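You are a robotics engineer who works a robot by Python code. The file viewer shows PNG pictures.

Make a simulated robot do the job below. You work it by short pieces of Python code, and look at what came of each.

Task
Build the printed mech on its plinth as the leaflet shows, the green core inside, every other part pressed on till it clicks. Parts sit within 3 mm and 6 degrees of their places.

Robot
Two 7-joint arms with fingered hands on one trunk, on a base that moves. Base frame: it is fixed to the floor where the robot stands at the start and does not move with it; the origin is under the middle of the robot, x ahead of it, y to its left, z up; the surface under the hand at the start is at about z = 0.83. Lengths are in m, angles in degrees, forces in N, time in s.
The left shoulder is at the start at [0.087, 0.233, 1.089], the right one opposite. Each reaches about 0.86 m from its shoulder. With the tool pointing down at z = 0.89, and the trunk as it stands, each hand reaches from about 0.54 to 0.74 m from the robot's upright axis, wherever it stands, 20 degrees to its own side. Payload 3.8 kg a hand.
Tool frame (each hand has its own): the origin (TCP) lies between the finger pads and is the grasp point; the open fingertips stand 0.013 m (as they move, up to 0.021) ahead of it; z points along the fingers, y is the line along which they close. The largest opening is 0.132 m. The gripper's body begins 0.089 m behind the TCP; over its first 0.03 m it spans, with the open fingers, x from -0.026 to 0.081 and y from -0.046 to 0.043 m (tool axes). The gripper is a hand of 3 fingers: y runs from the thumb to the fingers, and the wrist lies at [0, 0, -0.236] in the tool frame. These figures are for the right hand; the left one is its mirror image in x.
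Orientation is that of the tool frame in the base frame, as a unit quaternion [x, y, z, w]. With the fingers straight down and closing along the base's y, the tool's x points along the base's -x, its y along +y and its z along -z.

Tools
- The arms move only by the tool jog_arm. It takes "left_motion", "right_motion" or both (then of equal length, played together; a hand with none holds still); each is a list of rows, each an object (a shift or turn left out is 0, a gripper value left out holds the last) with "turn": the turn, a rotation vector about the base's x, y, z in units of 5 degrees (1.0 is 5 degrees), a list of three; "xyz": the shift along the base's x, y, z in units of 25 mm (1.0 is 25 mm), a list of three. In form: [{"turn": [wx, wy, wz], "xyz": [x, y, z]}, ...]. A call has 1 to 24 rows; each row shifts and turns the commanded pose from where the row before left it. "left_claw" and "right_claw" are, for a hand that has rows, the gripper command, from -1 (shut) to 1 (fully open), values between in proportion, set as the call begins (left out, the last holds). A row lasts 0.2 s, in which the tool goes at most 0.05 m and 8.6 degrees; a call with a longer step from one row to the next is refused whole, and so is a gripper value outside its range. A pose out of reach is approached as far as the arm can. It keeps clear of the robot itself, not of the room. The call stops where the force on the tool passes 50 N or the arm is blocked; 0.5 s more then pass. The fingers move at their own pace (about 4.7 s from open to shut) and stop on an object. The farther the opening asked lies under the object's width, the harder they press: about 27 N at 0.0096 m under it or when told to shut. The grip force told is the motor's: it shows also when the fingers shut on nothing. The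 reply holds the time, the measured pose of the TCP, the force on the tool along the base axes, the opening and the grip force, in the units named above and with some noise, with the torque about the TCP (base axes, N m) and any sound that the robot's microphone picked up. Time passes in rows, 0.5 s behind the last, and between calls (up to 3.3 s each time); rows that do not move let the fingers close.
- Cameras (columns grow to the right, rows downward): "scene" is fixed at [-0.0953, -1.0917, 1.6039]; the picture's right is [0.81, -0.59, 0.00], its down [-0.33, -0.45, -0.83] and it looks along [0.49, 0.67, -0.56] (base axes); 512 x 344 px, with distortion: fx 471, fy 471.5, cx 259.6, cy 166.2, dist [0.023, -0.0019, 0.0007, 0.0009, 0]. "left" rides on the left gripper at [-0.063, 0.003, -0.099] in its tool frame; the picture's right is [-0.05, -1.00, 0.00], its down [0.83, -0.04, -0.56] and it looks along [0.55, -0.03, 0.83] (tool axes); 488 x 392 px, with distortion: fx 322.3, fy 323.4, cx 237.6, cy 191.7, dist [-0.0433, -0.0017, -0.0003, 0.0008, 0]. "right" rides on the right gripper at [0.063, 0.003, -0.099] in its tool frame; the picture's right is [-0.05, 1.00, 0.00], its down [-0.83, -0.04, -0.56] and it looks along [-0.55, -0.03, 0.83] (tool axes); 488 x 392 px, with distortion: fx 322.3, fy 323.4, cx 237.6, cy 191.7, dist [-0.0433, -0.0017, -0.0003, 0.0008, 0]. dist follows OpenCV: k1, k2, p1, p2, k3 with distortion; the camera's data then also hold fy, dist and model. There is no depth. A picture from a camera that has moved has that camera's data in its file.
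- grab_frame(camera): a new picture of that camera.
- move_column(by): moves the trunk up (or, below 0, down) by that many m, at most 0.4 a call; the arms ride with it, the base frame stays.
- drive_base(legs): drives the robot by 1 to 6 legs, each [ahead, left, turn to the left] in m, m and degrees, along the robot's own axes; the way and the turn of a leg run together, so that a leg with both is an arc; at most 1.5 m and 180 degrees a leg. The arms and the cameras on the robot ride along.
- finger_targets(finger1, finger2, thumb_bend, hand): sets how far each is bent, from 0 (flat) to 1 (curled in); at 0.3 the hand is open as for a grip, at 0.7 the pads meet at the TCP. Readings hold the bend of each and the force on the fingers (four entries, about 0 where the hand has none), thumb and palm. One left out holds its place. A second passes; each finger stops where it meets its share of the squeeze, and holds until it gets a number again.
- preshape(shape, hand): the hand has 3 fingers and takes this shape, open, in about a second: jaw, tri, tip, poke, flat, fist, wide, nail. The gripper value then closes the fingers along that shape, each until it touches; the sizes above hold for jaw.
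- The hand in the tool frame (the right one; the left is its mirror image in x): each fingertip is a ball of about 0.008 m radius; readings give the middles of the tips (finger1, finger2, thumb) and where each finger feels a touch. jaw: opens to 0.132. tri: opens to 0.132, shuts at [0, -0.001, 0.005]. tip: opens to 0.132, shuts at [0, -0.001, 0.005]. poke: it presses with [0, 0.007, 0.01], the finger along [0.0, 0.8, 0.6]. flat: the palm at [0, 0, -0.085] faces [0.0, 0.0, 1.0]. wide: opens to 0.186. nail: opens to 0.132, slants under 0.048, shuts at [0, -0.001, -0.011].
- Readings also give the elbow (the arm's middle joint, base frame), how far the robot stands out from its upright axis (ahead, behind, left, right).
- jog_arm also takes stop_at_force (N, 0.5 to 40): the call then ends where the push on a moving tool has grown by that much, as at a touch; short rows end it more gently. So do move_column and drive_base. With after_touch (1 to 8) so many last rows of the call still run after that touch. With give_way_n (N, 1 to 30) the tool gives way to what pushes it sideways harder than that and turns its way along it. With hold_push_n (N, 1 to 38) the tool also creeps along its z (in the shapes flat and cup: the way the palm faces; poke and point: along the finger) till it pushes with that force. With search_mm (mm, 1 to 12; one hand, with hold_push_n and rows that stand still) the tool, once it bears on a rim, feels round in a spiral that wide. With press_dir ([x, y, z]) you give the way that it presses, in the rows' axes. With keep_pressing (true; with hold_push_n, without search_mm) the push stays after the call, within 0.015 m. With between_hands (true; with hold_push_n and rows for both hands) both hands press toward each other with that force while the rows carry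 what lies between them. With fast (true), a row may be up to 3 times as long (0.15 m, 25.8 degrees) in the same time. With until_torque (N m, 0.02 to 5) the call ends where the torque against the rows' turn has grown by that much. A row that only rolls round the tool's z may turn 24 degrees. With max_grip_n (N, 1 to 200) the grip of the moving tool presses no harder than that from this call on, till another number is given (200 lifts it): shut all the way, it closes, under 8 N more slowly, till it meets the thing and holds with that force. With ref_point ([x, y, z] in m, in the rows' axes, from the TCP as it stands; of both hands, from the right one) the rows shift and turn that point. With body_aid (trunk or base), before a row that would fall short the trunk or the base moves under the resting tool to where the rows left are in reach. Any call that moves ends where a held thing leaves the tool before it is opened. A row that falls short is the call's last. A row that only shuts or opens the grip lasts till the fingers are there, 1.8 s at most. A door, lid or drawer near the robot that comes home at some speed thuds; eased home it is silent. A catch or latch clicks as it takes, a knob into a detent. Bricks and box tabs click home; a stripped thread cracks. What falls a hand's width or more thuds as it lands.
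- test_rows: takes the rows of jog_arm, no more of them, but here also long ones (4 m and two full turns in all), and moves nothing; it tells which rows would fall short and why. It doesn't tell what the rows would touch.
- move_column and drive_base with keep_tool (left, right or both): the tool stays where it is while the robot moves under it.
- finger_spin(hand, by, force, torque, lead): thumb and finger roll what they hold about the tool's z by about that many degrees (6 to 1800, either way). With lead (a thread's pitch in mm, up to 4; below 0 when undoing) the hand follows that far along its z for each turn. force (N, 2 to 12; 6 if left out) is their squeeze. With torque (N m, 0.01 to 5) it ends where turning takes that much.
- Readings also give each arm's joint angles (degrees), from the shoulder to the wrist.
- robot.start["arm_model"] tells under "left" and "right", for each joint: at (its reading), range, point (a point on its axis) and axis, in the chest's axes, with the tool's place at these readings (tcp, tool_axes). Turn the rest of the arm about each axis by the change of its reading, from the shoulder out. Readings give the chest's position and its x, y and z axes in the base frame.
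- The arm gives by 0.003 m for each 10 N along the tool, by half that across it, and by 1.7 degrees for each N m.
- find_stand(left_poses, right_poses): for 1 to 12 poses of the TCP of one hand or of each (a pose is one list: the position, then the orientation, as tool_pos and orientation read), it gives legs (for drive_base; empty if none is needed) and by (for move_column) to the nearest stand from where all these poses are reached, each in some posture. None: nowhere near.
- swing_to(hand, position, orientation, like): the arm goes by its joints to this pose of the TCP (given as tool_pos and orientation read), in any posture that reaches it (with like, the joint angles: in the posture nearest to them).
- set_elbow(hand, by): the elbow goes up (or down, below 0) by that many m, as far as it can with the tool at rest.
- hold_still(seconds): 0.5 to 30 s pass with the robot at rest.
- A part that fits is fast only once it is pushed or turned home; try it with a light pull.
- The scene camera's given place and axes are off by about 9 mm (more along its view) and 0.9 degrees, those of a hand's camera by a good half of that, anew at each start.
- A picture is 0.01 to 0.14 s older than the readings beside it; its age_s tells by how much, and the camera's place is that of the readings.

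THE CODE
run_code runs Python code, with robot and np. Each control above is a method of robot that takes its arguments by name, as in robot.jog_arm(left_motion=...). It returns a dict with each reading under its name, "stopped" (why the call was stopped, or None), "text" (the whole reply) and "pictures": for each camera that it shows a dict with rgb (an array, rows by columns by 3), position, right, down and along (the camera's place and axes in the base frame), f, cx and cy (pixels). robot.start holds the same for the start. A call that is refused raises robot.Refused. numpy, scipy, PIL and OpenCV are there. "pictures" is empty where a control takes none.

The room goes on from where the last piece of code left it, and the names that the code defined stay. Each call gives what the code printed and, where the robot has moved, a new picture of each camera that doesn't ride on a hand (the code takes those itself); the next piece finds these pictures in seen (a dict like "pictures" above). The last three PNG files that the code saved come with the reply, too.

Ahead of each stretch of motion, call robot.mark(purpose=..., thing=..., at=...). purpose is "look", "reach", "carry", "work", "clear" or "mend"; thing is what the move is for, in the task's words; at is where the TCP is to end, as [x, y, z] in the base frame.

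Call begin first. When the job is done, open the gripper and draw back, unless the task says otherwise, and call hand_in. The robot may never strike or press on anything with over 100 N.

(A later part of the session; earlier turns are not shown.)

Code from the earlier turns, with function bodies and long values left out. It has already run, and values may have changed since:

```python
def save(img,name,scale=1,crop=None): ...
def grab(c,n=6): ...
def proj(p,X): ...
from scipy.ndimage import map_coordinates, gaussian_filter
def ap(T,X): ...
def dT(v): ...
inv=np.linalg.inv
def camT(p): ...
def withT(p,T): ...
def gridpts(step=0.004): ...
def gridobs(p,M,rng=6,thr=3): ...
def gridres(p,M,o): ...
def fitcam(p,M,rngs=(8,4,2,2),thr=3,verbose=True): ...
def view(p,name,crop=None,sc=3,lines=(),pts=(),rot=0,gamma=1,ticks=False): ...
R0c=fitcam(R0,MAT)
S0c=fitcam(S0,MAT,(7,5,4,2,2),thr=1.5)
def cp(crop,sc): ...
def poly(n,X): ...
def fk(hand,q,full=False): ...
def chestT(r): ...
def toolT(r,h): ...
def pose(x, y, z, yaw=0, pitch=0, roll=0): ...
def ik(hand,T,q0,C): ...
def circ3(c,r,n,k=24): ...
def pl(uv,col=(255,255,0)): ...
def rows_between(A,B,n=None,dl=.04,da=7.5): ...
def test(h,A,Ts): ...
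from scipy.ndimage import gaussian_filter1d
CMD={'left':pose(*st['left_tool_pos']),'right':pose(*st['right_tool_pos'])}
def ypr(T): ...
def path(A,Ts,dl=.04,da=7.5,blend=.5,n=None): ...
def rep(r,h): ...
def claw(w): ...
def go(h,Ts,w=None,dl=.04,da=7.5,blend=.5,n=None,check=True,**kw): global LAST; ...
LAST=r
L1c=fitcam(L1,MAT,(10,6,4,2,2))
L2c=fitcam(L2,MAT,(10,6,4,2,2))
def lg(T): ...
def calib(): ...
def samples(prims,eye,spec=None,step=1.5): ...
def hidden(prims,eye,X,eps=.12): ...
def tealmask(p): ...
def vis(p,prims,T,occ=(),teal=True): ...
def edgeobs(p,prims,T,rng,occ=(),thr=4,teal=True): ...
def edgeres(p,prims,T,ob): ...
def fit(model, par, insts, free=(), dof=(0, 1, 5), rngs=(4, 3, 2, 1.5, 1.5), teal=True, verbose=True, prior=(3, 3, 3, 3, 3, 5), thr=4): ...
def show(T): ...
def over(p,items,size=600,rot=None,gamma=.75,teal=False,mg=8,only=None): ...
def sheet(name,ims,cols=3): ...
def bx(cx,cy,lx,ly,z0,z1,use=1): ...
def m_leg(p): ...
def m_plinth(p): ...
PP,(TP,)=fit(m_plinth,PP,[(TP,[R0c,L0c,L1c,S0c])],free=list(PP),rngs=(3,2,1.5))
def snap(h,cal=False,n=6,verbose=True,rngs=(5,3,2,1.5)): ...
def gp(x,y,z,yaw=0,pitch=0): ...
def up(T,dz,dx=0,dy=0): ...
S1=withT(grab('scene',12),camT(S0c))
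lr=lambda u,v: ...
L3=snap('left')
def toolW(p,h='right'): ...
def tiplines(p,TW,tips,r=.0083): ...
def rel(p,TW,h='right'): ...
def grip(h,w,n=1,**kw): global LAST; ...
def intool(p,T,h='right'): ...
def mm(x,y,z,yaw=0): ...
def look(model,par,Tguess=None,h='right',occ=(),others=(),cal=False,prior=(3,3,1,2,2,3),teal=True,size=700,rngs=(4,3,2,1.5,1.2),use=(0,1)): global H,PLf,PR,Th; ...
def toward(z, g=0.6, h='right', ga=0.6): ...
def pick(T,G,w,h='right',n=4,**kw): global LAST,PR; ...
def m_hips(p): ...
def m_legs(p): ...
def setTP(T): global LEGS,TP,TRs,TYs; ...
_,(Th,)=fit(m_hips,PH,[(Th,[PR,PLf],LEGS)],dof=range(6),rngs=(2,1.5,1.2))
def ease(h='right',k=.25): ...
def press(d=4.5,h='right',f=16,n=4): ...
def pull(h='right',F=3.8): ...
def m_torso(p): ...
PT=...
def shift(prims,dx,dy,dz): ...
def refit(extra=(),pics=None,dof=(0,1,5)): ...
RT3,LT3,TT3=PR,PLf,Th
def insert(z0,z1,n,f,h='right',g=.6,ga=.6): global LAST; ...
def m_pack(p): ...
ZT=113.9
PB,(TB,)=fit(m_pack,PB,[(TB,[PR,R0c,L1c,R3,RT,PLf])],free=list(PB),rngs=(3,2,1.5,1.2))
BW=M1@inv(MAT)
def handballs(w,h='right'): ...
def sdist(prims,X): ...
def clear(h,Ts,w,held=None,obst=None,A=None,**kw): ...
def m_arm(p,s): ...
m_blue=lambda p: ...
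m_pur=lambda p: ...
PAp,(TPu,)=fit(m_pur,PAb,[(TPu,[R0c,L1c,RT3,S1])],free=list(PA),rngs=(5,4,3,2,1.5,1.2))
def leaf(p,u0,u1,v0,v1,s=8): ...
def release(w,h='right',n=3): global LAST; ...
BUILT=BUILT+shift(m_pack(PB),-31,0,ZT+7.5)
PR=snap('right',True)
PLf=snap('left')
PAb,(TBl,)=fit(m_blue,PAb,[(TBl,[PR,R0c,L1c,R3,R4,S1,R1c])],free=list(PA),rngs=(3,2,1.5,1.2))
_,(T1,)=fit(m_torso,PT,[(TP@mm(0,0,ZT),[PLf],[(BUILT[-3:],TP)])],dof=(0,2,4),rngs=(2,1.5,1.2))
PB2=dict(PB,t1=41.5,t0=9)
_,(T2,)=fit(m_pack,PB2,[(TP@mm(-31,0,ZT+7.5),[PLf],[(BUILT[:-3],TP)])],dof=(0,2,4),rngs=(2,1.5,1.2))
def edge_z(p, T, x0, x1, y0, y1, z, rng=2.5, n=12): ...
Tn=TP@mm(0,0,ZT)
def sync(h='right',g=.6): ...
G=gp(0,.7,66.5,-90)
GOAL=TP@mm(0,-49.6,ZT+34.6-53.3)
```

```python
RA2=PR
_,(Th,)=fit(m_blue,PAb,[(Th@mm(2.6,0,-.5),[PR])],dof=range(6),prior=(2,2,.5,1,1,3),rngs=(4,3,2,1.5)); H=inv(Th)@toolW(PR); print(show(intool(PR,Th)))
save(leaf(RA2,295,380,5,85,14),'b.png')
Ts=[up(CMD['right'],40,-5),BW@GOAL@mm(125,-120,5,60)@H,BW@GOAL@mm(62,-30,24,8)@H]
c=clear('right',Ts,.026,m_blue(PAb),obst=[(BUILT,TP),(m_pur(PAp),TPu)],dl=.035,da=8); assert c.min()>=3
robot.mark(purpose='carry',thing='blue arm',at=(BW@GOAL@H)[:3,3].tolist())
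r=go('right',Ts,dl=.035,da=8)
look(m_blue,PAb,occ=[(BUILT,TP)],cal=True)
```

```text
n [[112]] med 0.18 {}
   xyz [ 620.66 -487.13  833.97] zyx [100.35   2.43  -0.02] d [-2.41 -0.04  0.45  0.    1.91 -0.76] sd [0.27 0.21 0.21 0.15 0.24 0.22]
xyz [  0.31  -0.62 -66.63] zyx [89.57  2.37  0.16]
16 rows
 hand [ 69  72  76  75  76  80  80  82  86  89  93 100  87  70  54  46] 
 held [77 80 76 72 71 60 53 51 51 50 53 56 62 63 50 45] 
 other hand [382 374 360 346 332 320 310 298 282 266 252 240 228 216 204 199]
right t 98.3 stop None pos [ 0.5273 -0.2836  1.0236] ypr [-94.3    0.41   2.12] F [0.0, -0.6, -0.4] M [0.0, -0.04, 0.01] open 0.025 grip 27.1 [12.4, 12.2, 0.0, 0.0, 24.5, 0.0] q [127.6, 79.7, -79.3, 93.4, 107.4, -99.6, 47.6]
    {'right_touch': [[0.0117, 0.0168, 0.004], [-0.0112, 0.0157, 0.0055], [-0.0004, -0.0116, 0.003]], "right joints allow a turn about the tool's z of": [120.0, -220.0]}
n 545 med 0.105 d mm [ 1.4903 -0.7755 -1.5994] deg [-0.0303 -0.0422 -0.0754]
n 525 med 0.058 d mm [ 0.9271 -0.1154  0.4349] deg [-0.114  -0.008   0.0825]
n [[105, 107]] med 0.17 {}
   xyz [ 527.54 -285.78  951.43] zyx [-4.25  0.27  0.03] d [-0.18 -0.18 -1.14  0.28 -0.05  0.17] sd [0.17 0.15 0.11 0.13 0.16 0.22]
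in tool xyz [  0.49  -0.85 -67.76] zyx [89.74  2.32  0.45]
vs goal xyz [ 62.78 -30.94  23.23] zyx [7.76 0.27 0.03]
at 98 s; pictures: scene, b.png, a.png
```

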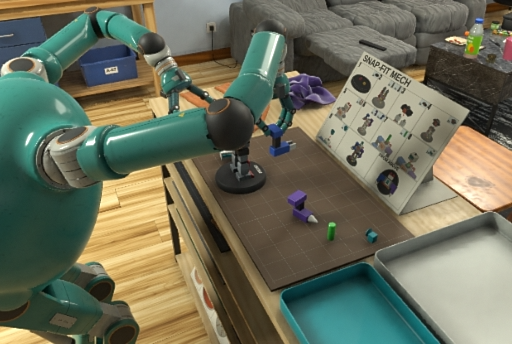

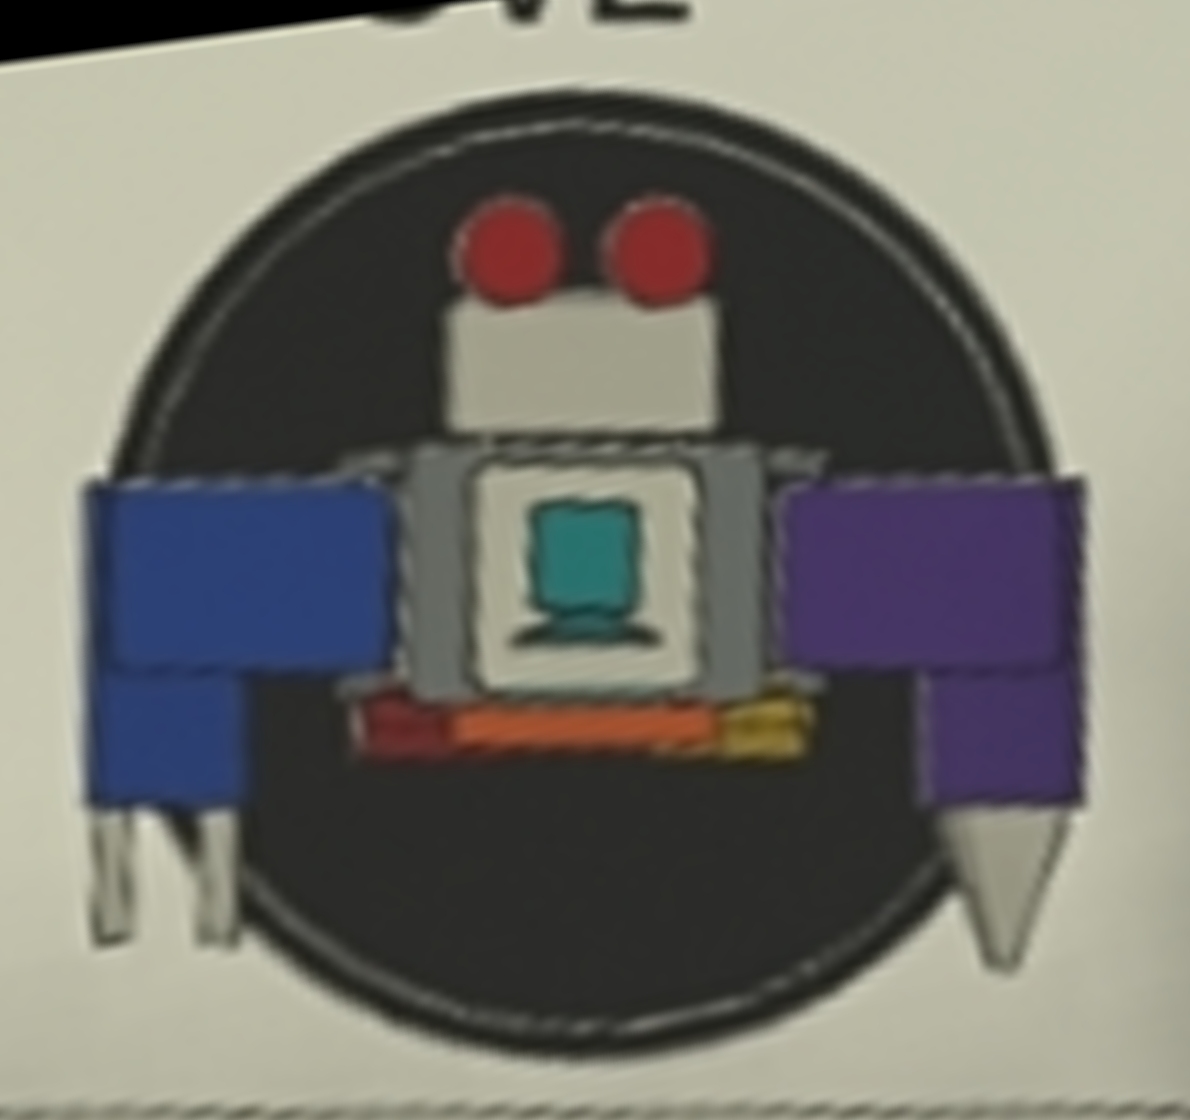

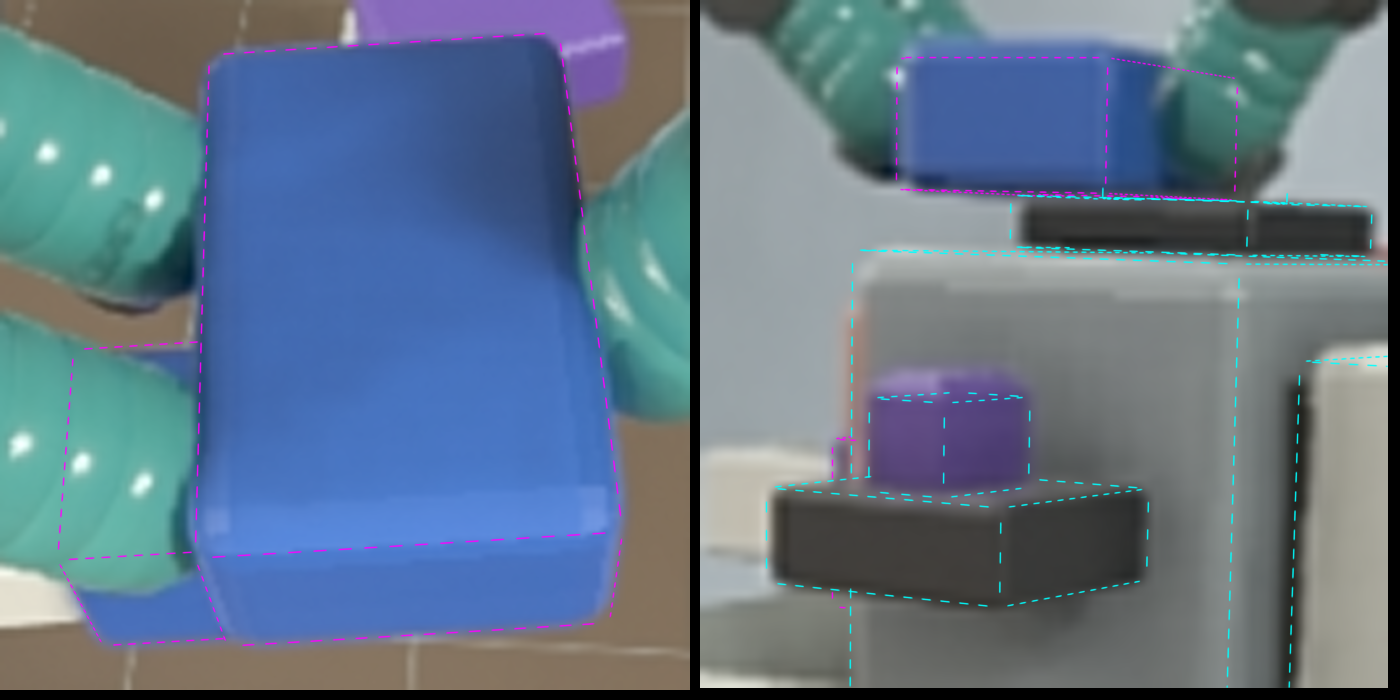

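```python
def m_arm(p,s):
    return [bx(0,0,p['x'],p['y'],p['z0'],p['z1']),bx(0,0,p['x']-2*p['ch'],p['y']-2*p['ch'],p['z1']-3,p['z2']),bx(p['uc'],s*p['uo'],p['ux'],p['uy'],p['f1'],p['z0']),('b',-p['fb'],p['ff'],s*p['fo']-p['fy']/2,s*p['fo']+p['fy']/2,0,p['f1']),('b',p['ff'],p['ff']+(21 if s<0 else 24),s*p['fo']-10,s*p['fo']+10,3,19,0)]
PAb.update(ch=2.2,z2=70.8,uc=0); PAp.update(ch=2.2,z2=70.8,uc=0)
def scene(): return withT(grab('scene',10),camT(S0c))
S2=scene()
_,(Th,)=fit(m_blue,PAb,[(up(Th,.5),[PR,PLf,S2],[(BUILT,TP)])],dof=range(6),prior=(2,2,1,2,2,3),rngs=(3,2,1.5,1.2)); H=inv(Th)@toolW(PR); print(show(intool(PR,Th)))
sheet('b.png',[over(p,[(m_blue(PAb),Th),(BUILT,TP)],520,only=1) for p in(PR,PLf,S2)])
GOAL=TP@mm(0,-49.4,ZT+34.6-53.3); Hb=H.copy()
Ts=[rel(PR,GOAL@mm(4,-5,22)@H),rel(PR,GOAL@mm(0,-.5,12)@H)]
c=clear('right',Ts,.026,m_blue(PAb),dl=.02,blend=.3); assert c.min()>=1
r=go('right',Ts,dl=.02,blend=.3)
look(m_blue,PAb,occ=[(BUILT,TP)],cal=True,prior=(.3,.3,.2,.3,.3,1),rngs=(2,1.5,1.2))
_,(TTs,)=fit(m_torso,PT,[(TP@mm(0,0,ZT),[PR,PLf],[(m_blue(PAb),Th),(BUILT[-3:],TP)])],rngs=(3,2,1.5,1.2))
_,(T2,)=fit(m_pack,PB,[(TP@mm(-31,0,ZT+7.5),[PR,PLf],[(m_blue(PAb),Th),(BUILT[:-3],TP)])],dof=range(6),rngs=(2,1.5,1.2)); print(show(inv(TTs)@T2))
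view(PR,'r.png',sc=2,rot=2,gamma=.7)
```

```text
n [[144, 122, 281]] med 0.16 {}
   xyz [ 527.46 -285.7   951.53] zyx [-4.31  0.48  0.07] d [-0.08  0.08 -0.4   0.04  0.2  -0.06] sd [0.17 0.14 0.09 0.12 0.16 0.2 ]
xyz [  0.41  -0.93 -67.65] zyx [89.69  2.52  0.49]
5 rows
 hand [40 29 22 11  4] 
 held [37 24 15  7  3] 
 other hand [195 179 162 146 138]
right t 99.8 stop None pos [ 0.4718 -0.2408  1.0149] ypr [-101.87    0.72    2.52] F [-0.3, -0.3, -0.2] M [0.0, 0.02, 0.06] open 0.0251 grip 27.0 [12.4, 12.3, 0.0, 0.0, 24.8, 0.0] q [130.0, 81.9, -79.7, 109.0, 110.5, -96.6, 68.6]
    {'right_touch': [[0.0114, 0.0163, 0.0037], [-0.0104, 0.0155, 0.0053], [0.0, -0.0117, 0.0027]], "right joints allow a turn about the tool's z of": [100.0, -240.0]}
n 444 med 0.121 d mm [-0.2127 -0.4071 -0.7754] deg [0.1397 0.0387 0.0274]
n 525 med 0.062 d mm [ 0.9671 -0.0235  0.4772] deg [-0.103   0.0017  0.0718]
n [[137, 59]] med 0.28 {}
   xyz [ 470.73 -243.89  942.11] zyx [-12.05  -0.06  -0.06] d [-0.05  0.03 -0.02  0.01 -0.   -0.15] sd [0.16 0.17 0.14 0.13 0.16 0.24]
in tool xyz [  0.39  -0.98 -67.67] zyx [89.54  2.52  0.5 ]
vs goal xyz [-1.5  -1.99 13.91] zyx [-0.05 -0.06 -0.06]
n [[153, 407]] med 0.27 {}
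   xyz [ 482.57 -193.96  946.9 ] zyx [-11.99   0.     0.  ] d [-0.3  -0.08  0.02] sd [0.03 0.05 0.13]
n [[120, 173]] med 0.28 {}
   xyz [ 451.84 -187.59  954.27] zyx [-11.54  -0.45  -0.91] d [-0.68 -0.25 -0.13 -0.9  -0.46  0.46] sd [0.14 0.14 0.1  0.23 0.25 0.25]
xyz [-31.38  -0.15   7.37] zyx [ 0.44 -0.45 -0.91]
at 100 s; pictures: scene, b.png, a.png, r.png
```

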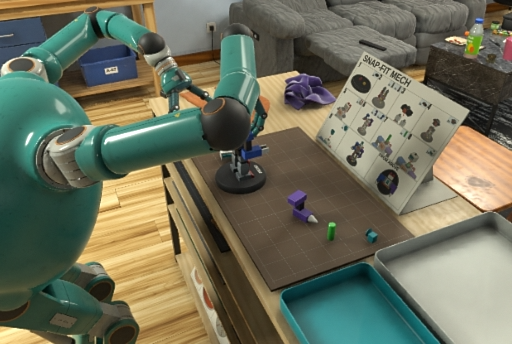

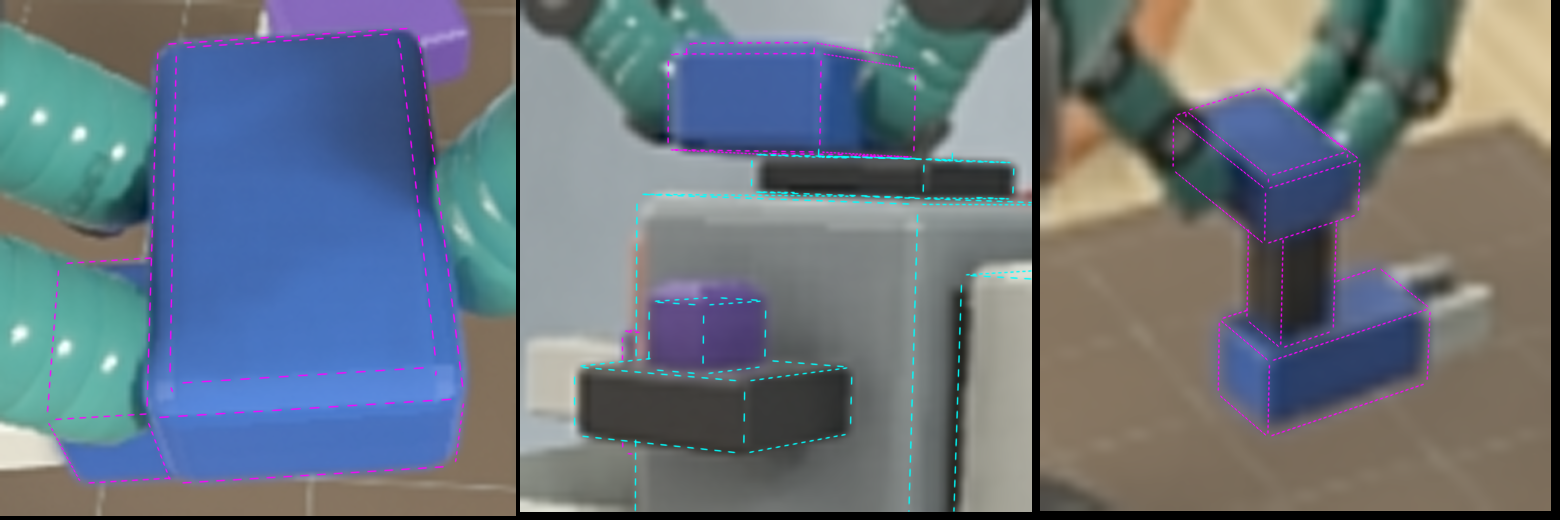

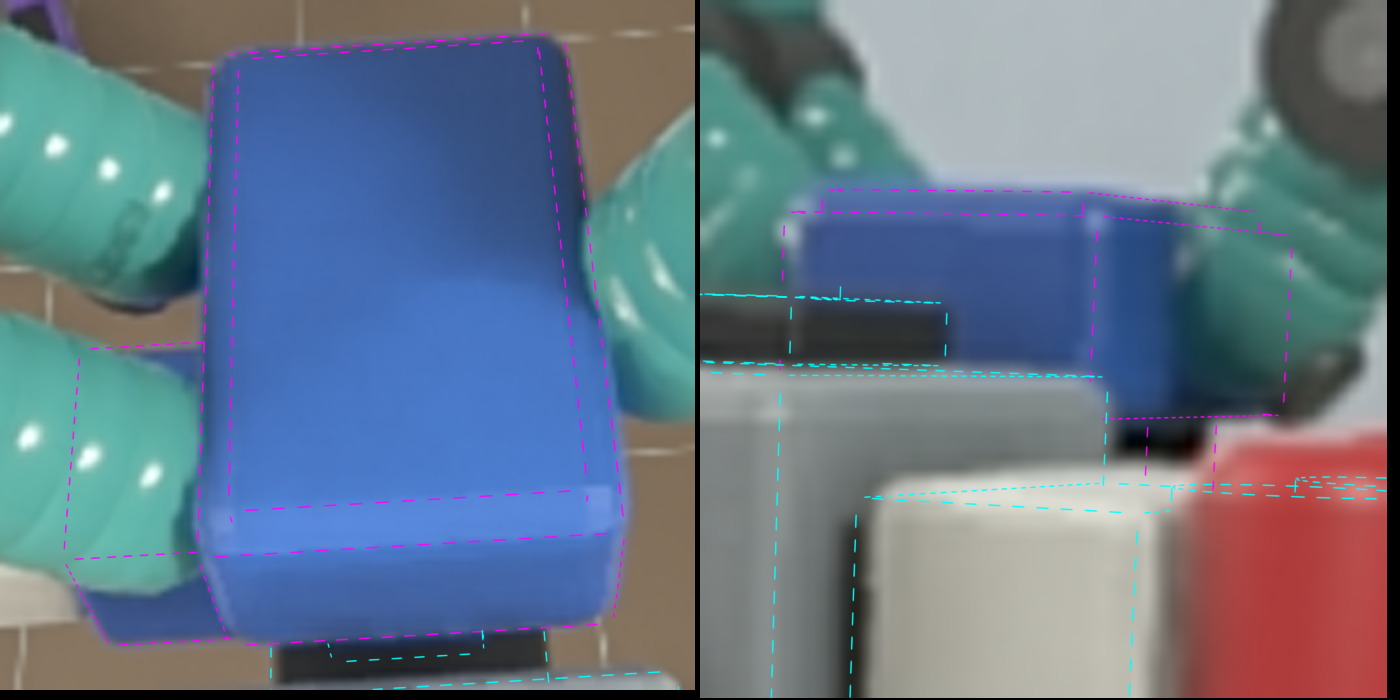

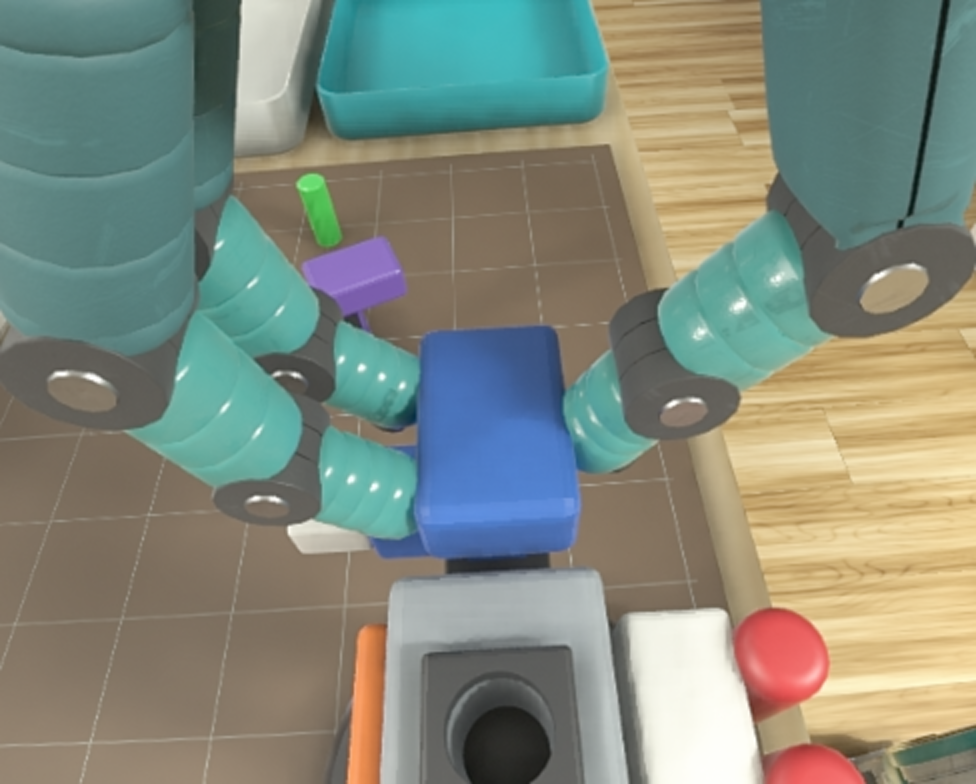

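```python
setTP(TTs@mm(.1,0,-ZT)); GOAL=TP@mm(0,-49.4,ZT+34.6-53.3)
r=go('right',[toward(10.5,.7)],n=2)
look(m_blue,PAb,occ=[(BUILT,TP)],prior=(.3,.3,.2,.3,.3,1),rngs=(2,1.5,1.2))
robot.mark(purpose='work',thing='blue arm: press onto the shoulder',at=(BW@GOAL@H)[:3,3].tolist())
if np.abs((inv(GOAL)@Th)[:2,3]).max()<.0015:
    r=insert(8.5,-2,6,8,g=.6)
    look(m_blue,PAb,occ=[(BUILT,TP)],prior=(1,1,.5,1,1,1),rngs=(3,2,1.5,1.2))
```

```text
right t 100.6 stop None pos [ 0.4717 -0.238   1.0109] ypr [-101.78    0.72    2.52] F [-0.4, 0.0, -0.6] M [-0.02, 0.03, -0.04] open 0.0251 grip 27.0 [12.3, 12.3, 0.0, 0.0, 24.7, 0.0] q [129.6, 81.6, -79.8, 109.3, 110.3, -96.2, 68.9]
    {'right_touch': [[0.0118, 0.0162, 0.0045], [-0.0107, 0.0164, 0.0052], [-0.0001, -0.0122, 0.003]], "right joints allow a turn about the tool's z of": [100.0, -240.0]}
n 430 med 0.122 d mm [ 0.1014  0.083  -0.694 ] deg [ 0.1112 -0.0268  0.03  ]
n 519 med 0.06 d mm [ 0.9753 -0.0855  0.4098] deg [-0.123  -0.0069  0.0956]
n [[116, 55]] med 0.25 {}
   xyz [ 470.38 -241.18  938.35] zyx [-11.94   0.21   0.26] d [-0.29  0.4  -0.01  0.35  0.21  0.06] sd [0.2  0.18 0.1  0.15 0.19 0.24]
in tool xyz [ -0.02  -1.27 -67.67] zyx [89.6   2.73  0.85]
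vs goal xyz [-2.21  0.68 10.15] zyx [0.05 0.21 0.26]
at 101 s; pictures: scene, a.png
```

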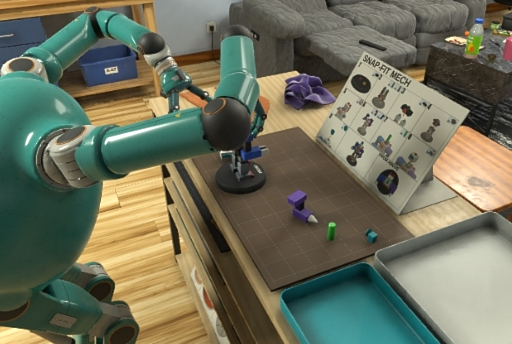

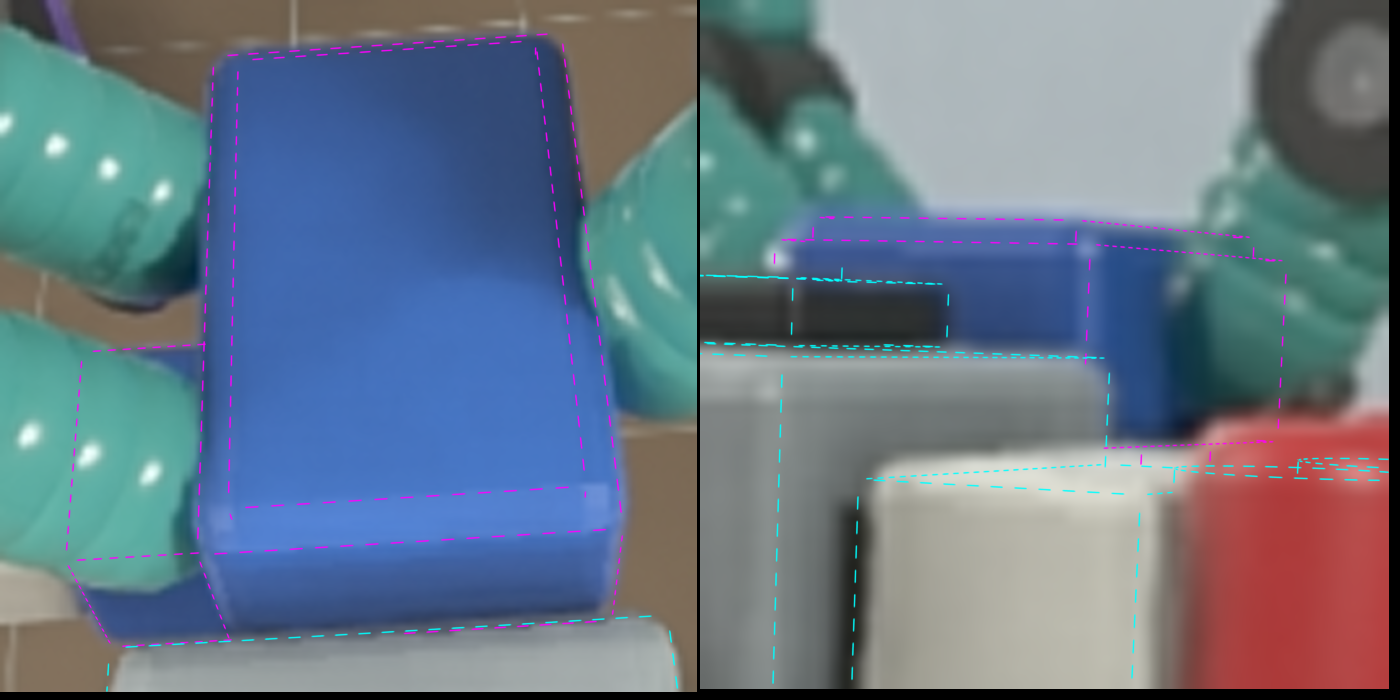

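```python
H=Hb.copy(); Th=toolW(PR)@inv(H)
r=insert(9.5,-2,6,8,g=.8)
look(m_blue,PAb,occ=[(BUILT,TP)],prior=(1,1,.5,1,1,1),rngs=(3,2,1.5,1.2))
print('socket',show(mm(0,0,-53)@inv(GOAL)@Th@mm(0,0,53)))
```

```text
right t 102.4 stop None pos [ 0.4736 -0.24    1.0015] ypr [-101.78    0.56    2.5 ] F [-2.5, 0.3, 3.2] M [0.05, 0.03, -0.02] open 0.0251 grip 27.0 [12.1, 12.5, 0.0, 0.0, 27.0, 0.0] q [128.3, 81.8, -80.0, 109.5, 109.3, -95.0, 68.4]
    {'right_touch': [[0.0125, 0.0155, 0.0038], [-0.0122, 0.0151, 0.0039], [0.0, -0.0134, 0.0046]], "right joints allow a turn about the tool's z of": [100.0, -240.0], 'heard': 'snap'}
n 430 med 0.114 d mm [ 0.7371 -0.4785 -0.1489] deg [ 0.0269 -0.0155  0.0052]
n 537 med 0.06 d mm [ 0.8363 -0.1584  0.4412] deg [-0.1321  0.0091  0.1168]
n [[110, 26]] med 0.27 {}
   xyz [ 473.46 -242.52  928.92] zyx [-12.18  -0.49   0.98] d [ 0.02  1.24  0.59  1.   -0.52 -0.34] sd [0.2  0.27 0.18 0.2  0.18 0.25]
in tool xyz [ -0.82  -0.88 -67.06] zyx [89.33  2.    1.48]
vs goal xyz [1.08 0.   0.72] zyx [-0.19 -0.49  0.98]
socket xyz [ 0.62 -0.91  0.71] zyx [-0.19 -0.49  0.98]
at 102 s; pictures: scene, a.png
```

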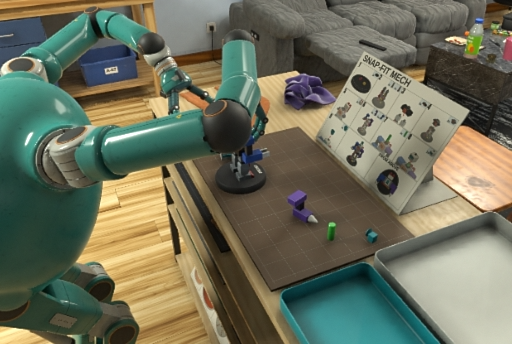

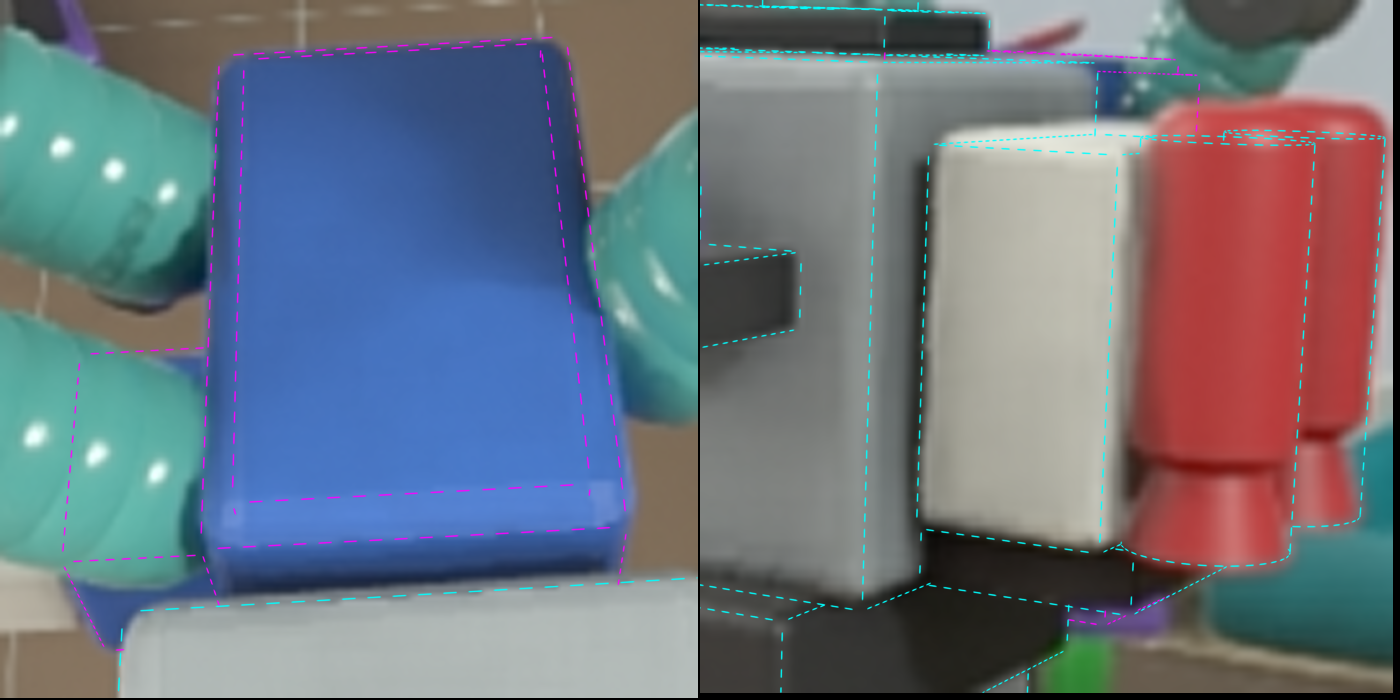

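```python
def pull(h='right',F=3.8):
    fz=LAST[h+'_wrist_force'][2]
    return go(h,[up(CMD[h],(fz+F)*.54,*ease(h))],n=3)
r=pull(F=2.2)
look(m_blue,PAb,occ=[(BUILT,TP)],prior=(1,1,.5,1,1,1),rngs=(3,2,1.5,1.2))
print('socket',show(mm(0,0,-53)@inv(GOAL)@Th@mm(0,0,53)))
```

```text
right t 103.1 stop None pos [ 0.4728 -0.2395  1.0011] ypr [-101.87    0.57    2.34] F [1.3, 0.0, -1.7] M [0.02, 0.11, 0.03] open 0.0251 grip 27.1 [12.7, 13.4, 0.0, 0.0, 25.3, 0.0] q [128.3, 81.8, -79.9, 109.7, 109.4, -95.2, 68.7]
    {'right_touch': [[0.0116, 0.0148, 0.0043], [-0.0111, 0.0146, 0.0042], [0.0004, -0.013, 0.0046]], "right joints allow a turn about the tool's z of": [100.0, -240.0]}
n 429 med 0.12 d mm [ 0.508  -0.6166 -0.5476] deg [-0.0249  0.0351  0.0052]
n 525 med 0.057 d mm [ 0.8294 -0.0848  0.412 ] deg [-0.1085  0.0008  0.075 ]
n [[106, 43]] med 0.21 {}
   xyz [ 471.84 -241.12  930.07] zyx [-11.45   0.27   0.55] d [-0.71  0.56  1.25 -0.36  0.65  0.78] sd [0.27 0.28 0.12 0.23 0.24 0.19]
in tool xyz [ -1.36  -1.54 -65.77] zyx [90.13  2.64  1.16]
vs goal xyz [-0.8   1.03  1.87] zyx [0.54 0.27 0.55]
socket xyz [-0.54  0.53  1.86] zyx [0.54 0.27 0.55]
at 103 s; pictures: scene, a.png
```

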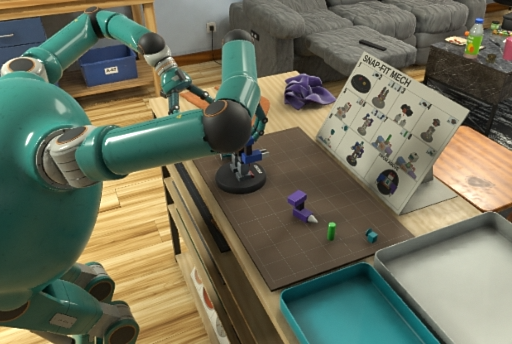

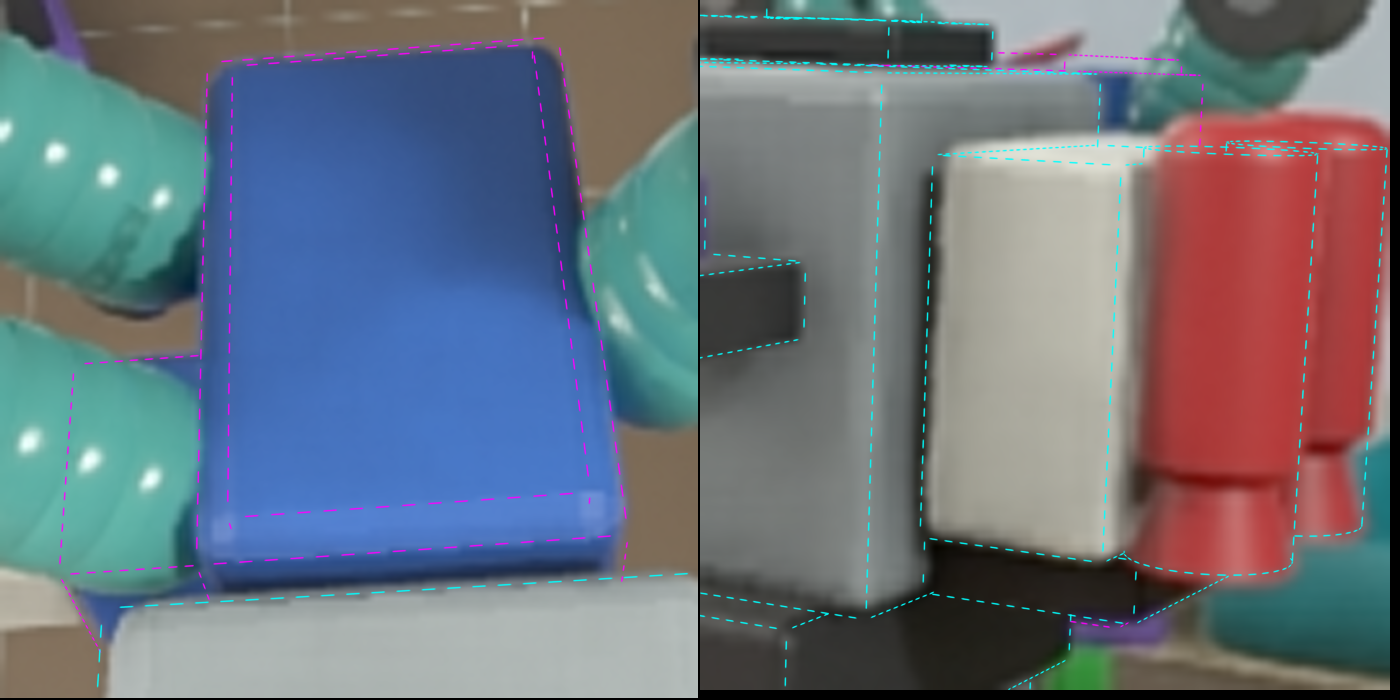

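```python
robot.mark(purpose='clear',thing='blue arm',at=up(CMD['right'],30)[:3,3].tolist())
r=release(.048); assert r['right_opening']>.042
ZA=ZT+34.6-53.3
BUILT=BUILT+shift(m_blue(PAb),0,-49.5,ZA)
G=gp(0,-.7,66.5,90)
Ts=[up(CMD['right'],34),pose(.485,-.33,1.03,-50),up(BW@TPu@G@dT([0,0,0,0,0,.2]),56),up(BW@TPu@G,30)]
c=clear('right',Ts,.048,obst=[(BUILT,TP),(m_pur(PAp),TPu)],dl=.035,da=8); assert c.min()>=2
robot.mark(purpose='reach',thing='purple arm',at=(BW@TPu@G)[:3,3].tolist())
r=go('right',Ts,w=.052,dl=.035,da=8)
PR=snap('right',True); PLf=snap('left'); RP=PR; S3=scene()
PAp,(TPu,)=fit(m_pur,PAb,[(TPu,[PR,R0c,L1c,RT3,S1])],free=[k for k in PAb if k not in('uc',)],rngs=(3,2,1.5,1.2))
print('in tool',show(intool(PR,TPu)))
T=refit(pics=[PLf,S3])
sheet('a.png',[over(PR,[(m_pur(PAp),TPu)],520),over(PLf,[(BUILT,T)],520),over(S3,[(BUILT,T)],520)])
```

```text
right t 104.8 stop None pos [ 0.4735 -0.2388  1.0021] ypr [-101.87    0.63    2.59] F [-1.0, 0.2, 0.1] M [-0.05, -0.01, -0.01] open 0.0484 grip 0.1 [0.0, 0.0, 0.1, 0.1, 0.0, 0.1] q [128.4, 81.8, -79.9, 109.9, 109.4, -95.2, 68.9]
    {'left_mean force': [-0.12, -0.02, -0.15], 'right_mean force': [0.22, 0.23, -0.18], "right joints allow a turn about the tool's z of": [100.0, -240.0]}
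16 rows
 hand [ 8 14 20 21 26 27 29 34 40 43 46 51 51 42 28 21] 
 held [999 999 999 999 999 999 999 999 999 999 999 999 999 999 999 999] 
 other hand [133 143 161 175 184 191 201 212 223 234 242 247 254 261 267 268]
right t 108.5 stop None pos [ 0.5033 -0.4129  0.9369] ypr [9.18 0.12 0.11] F [-0.8, 0.7, 0.2] M [0.02, -0.02, -0.02] open 0.0519 grip 0.0 [0.0, 0.0, 0.0, 0.1, 0.1, 0.1] q [111.0, 95.1, -77.9, 95.4, 103.8, -91.0, -73.2]
    {"right joints allow a turn about the tool's z of": [240.0, -100.0]}
n 513 med 0.083 d mm [-0.3121  0.4701 -0.5972] deg [-0.0209 -0.1273 -0.1026]
n 525 med 0.061 d mm [ 0.8947 -0.0723  0.4464] deg [-0.1141 -0.0023  0.0857]
n [[236, 345, 375, 390, 353]] med 0.16 {'x': 27.1, 'y': 41.8, 'z0': 53.4, 'z1': 68.3, 'uo': 12.2, 'ux': 14.0, 'uy': 15.4, 'f1': 20.0, 'fb': 12.9, 'ff': 33.8, 'fo': 12.6, 'fy': 23.5, 'ch': 1.0, 'z2': 69.9}
   xyz [ 502.25 -414.2   833.  ] zyx [-80.26   0.     0.  ] d [-0.05 -0.1   0.12] sd [0.04 0.05 0.15]
in tool xyz [  1.01   1.7  -99.29] zyx [-89.72   0.06  -0.14]
n [[1147, 223]] med 0.25 {}
   xyz [ 482.72 -194.51  833.  ] zyx [-11.84   0.     0.  ] d [ 0.16 -0.51  0.15] sd [0.07 0.13 0.14]
at 108 s; pictures: scene, a.png
```

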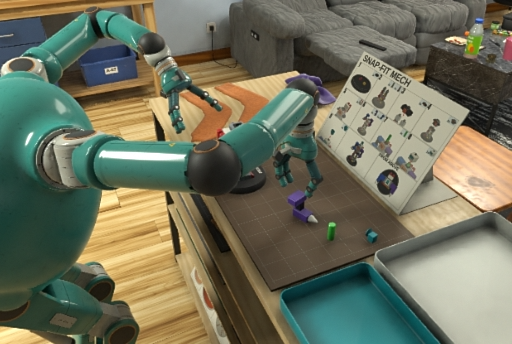

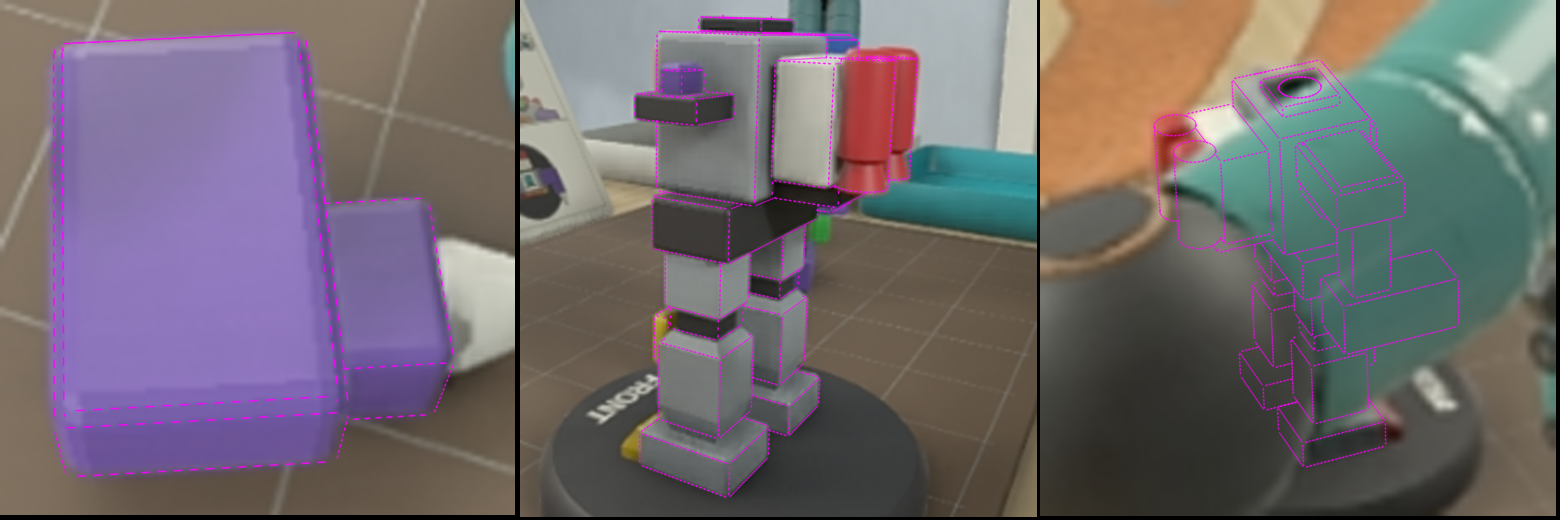

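```python
PAp=dict(PAb,fy=23.3,fb=13.1,fo=12.5)
r=pick(TPu,G,.040)
GOAL=TP@mm(0,49.5,ZA)
tips=np.array(r['right_fingertips']); dy=((tips[0,1]+tips[1,1])/2+tips[2,1])/2*1000+.8; print(dy)
look(m_pur,PAp,TPu@mm(-dy,0,.5),prior=(2,2,.5,2,2,3),use=(0,))
sheet('b.png',[over(PR,[(m_pur(PAp),Th)],600)])
assert r['right_opening']>.02
Ts=[up(CMD['right'],55,8,-3),BW@GOAL@mm(125,-150,12,-40)@H,BW@GOAL@mm(95,-15,26,-8)@H,BW@GOAL@mm(8,6,24)@H,BW@GOAL@mm(0,1,12)@H]
c=clear('right',Ts,.026,m_pur(PAp),dl=.035,da=8,blend=.4); assert c.min()>=2
robot.mark(purpose='carry',thing='purple arm',at=(BW@GOAL@H)[:3,3].tolist())
r=go('right',Ts,dl=.035,da=8,blend=.4)
look(m_pur,PAp,occ=[(BUILT,TP)],cal=True)
print('socket',show(mm(0,0,-53)@inv(GOAL)@Th@mm(0,0,53)))
_,(TTs,)=fit(m_torso,PT,[(TP@mm(0,0,ZT),[PR,PLf],[(m_pur(PAp),Th),(BUILT[-8:],TP)])],rngs=(3,2,1.5,1.2))
view(PR,'r.png',sc=2,rot=2,gamma=.7)
```

```text
right t 109.7 stop None pos [ 0.5037 -0.4128  0.9061] ypr [ 9.06  0.11 -0.01] F [-0.7, -0.6, -1.2] M [0.02, -0.02, -0.01] open 0.0389 grip 0.1 [0.0, 0.0, 0.0, 0.1, 0.0, 0.0] q [107.4, 95.0, -78.8, 96.8, 102.5, -86.6, -72.7]
    {"right joints allow a turn about the tool's z of": [240.0, -100.0]}
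grasp error (tool axes) [-0.8956  1.6615  1.2443] [-0.1151  0.0836 -0.3884]
right t 111.2 stop None pos [ 0.5036 -0.4139  0.9048] ypr [ 9.52  0.11 -0.01] F [-0.3, -0.9, 0.5] M [0.01, 0.01, 0.01] open 0.0251 grip 27.4 [12.0, 12.0, 0.0, 0.1, 23.9, 0.1] q [107.3, 94.7, -78.8, 96.8, 102.4, -86.4, -72.9]
    {'left_mean force': [-0.15, -0.07, -0.16], 'right_mean force': [0.03, 0.21, 0.19], 'right_touch': [[0.0107, 0.0132, 0.0046], [-0.0115, 0.014, 0.0053], [0.0, -0.0148, 0.0038]], "right joints allow a turn about the tool's z of": [240.0, -100.0]}
[[0.0115, 0.0189, 0.0049], [-0.0119, 0.0193, 0.0054], [0.0001, -0.0204, 0.0026]]
0.1499999999999988
n 407 med 0.083 d mm [2.0172 0.7712 0.3358] deg [-0.0255 -0.0585 -0.0676]
n 510 med 0.055 d mm [ 0.8907 -0.0688  0.3908] deg [-0.1165 -0.0024  0.0931]
n [[156]] med 0.15 {}
   xyz [ 501.25 -414.8   834.41] zyx [-79.94  -1.04  -0.42] d [ 0.57 -1.09  0.91 -0.42 -1.04  0.31] sd [0.15 0.24 0.2  0.17 0.13 0.18]
in tool xyz [ -1.03  -0.12 -65.19] zyx [-89.76  -0.94  -0.56]
vs goal xyz [  64.05 -261.64  -93.79] zyx [-67.95  -1.04  -0.42]
14 rows
 hand [71 73 71 58 55 57 60 49 44 39 25 10 10  6] 
 held [121 120 103  83  69  61  53  48  51  57  38  12   5   4] 
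 other hand [276 276 268 257 240 222 198 172 147 123 102  88  80  78]
right t 114.5 stop None pos [ 0.4951 -0.142   1.0122] ypr [77.24  0.98  0.68] F [-0.9, 0.2, -0.3] M [-0.03, 0.02, -0.02] open 0.0251 grip 27.4 [12.0, 12.1, 0.1, 0.0, 24.1, 0.0] q [124.4, 64.2, -70.5, 98.7, 109.0, -100.0, -102.1]
    {'right_touch': [[0.0112, 0.0142, 0.0054], [-0.0117, 0.0137, 0.0046], [-0.0001, -0.0142, 0.0027]], "right joints allow a turn about the tool's z of": [280.0, -70.0]}
n 222 med 0.078 d mm [-0.8577 -0.0717  0.0653] deg [ 0.0055 -0.0312  0.0827]
n 515 med 0.06 d mm [ 0.9129 -0.0277  0.4599] deg [-0.1184 -0.0068  0.0847]
n [[135, 241]] med 0.33 {}
   xyz [ 492.47 -143.62  941.19] zyx [-12.17   0.05   1.31] d [ 0.39  1.07 -0.32  0.89  0.3   0.15] sd [0.11 0.15 0.07 0.14 0.13 0.2 ]
in tool xyz [  0.04  -0.51 -65.52] zyx [-89.61  -0.65   0.33]
vs goal xyz [-0.88  1.79 12.99] zyx [-0.19  0.05  1.31]
socket xyz [-0.83  0.58 12.97] zyx [-0.19  0.05  1.31]
n [[146, 174]] med 0.34 {}
   xyz [ 482.4  -193.95  946.9 ] zyx [-12.02   0.     0.  ] d [-0.27 -0.02 -0.04] sd [0.03 0.05 0.19]
at 114 s; pictures: scene, b.png, a.png, r.png
```

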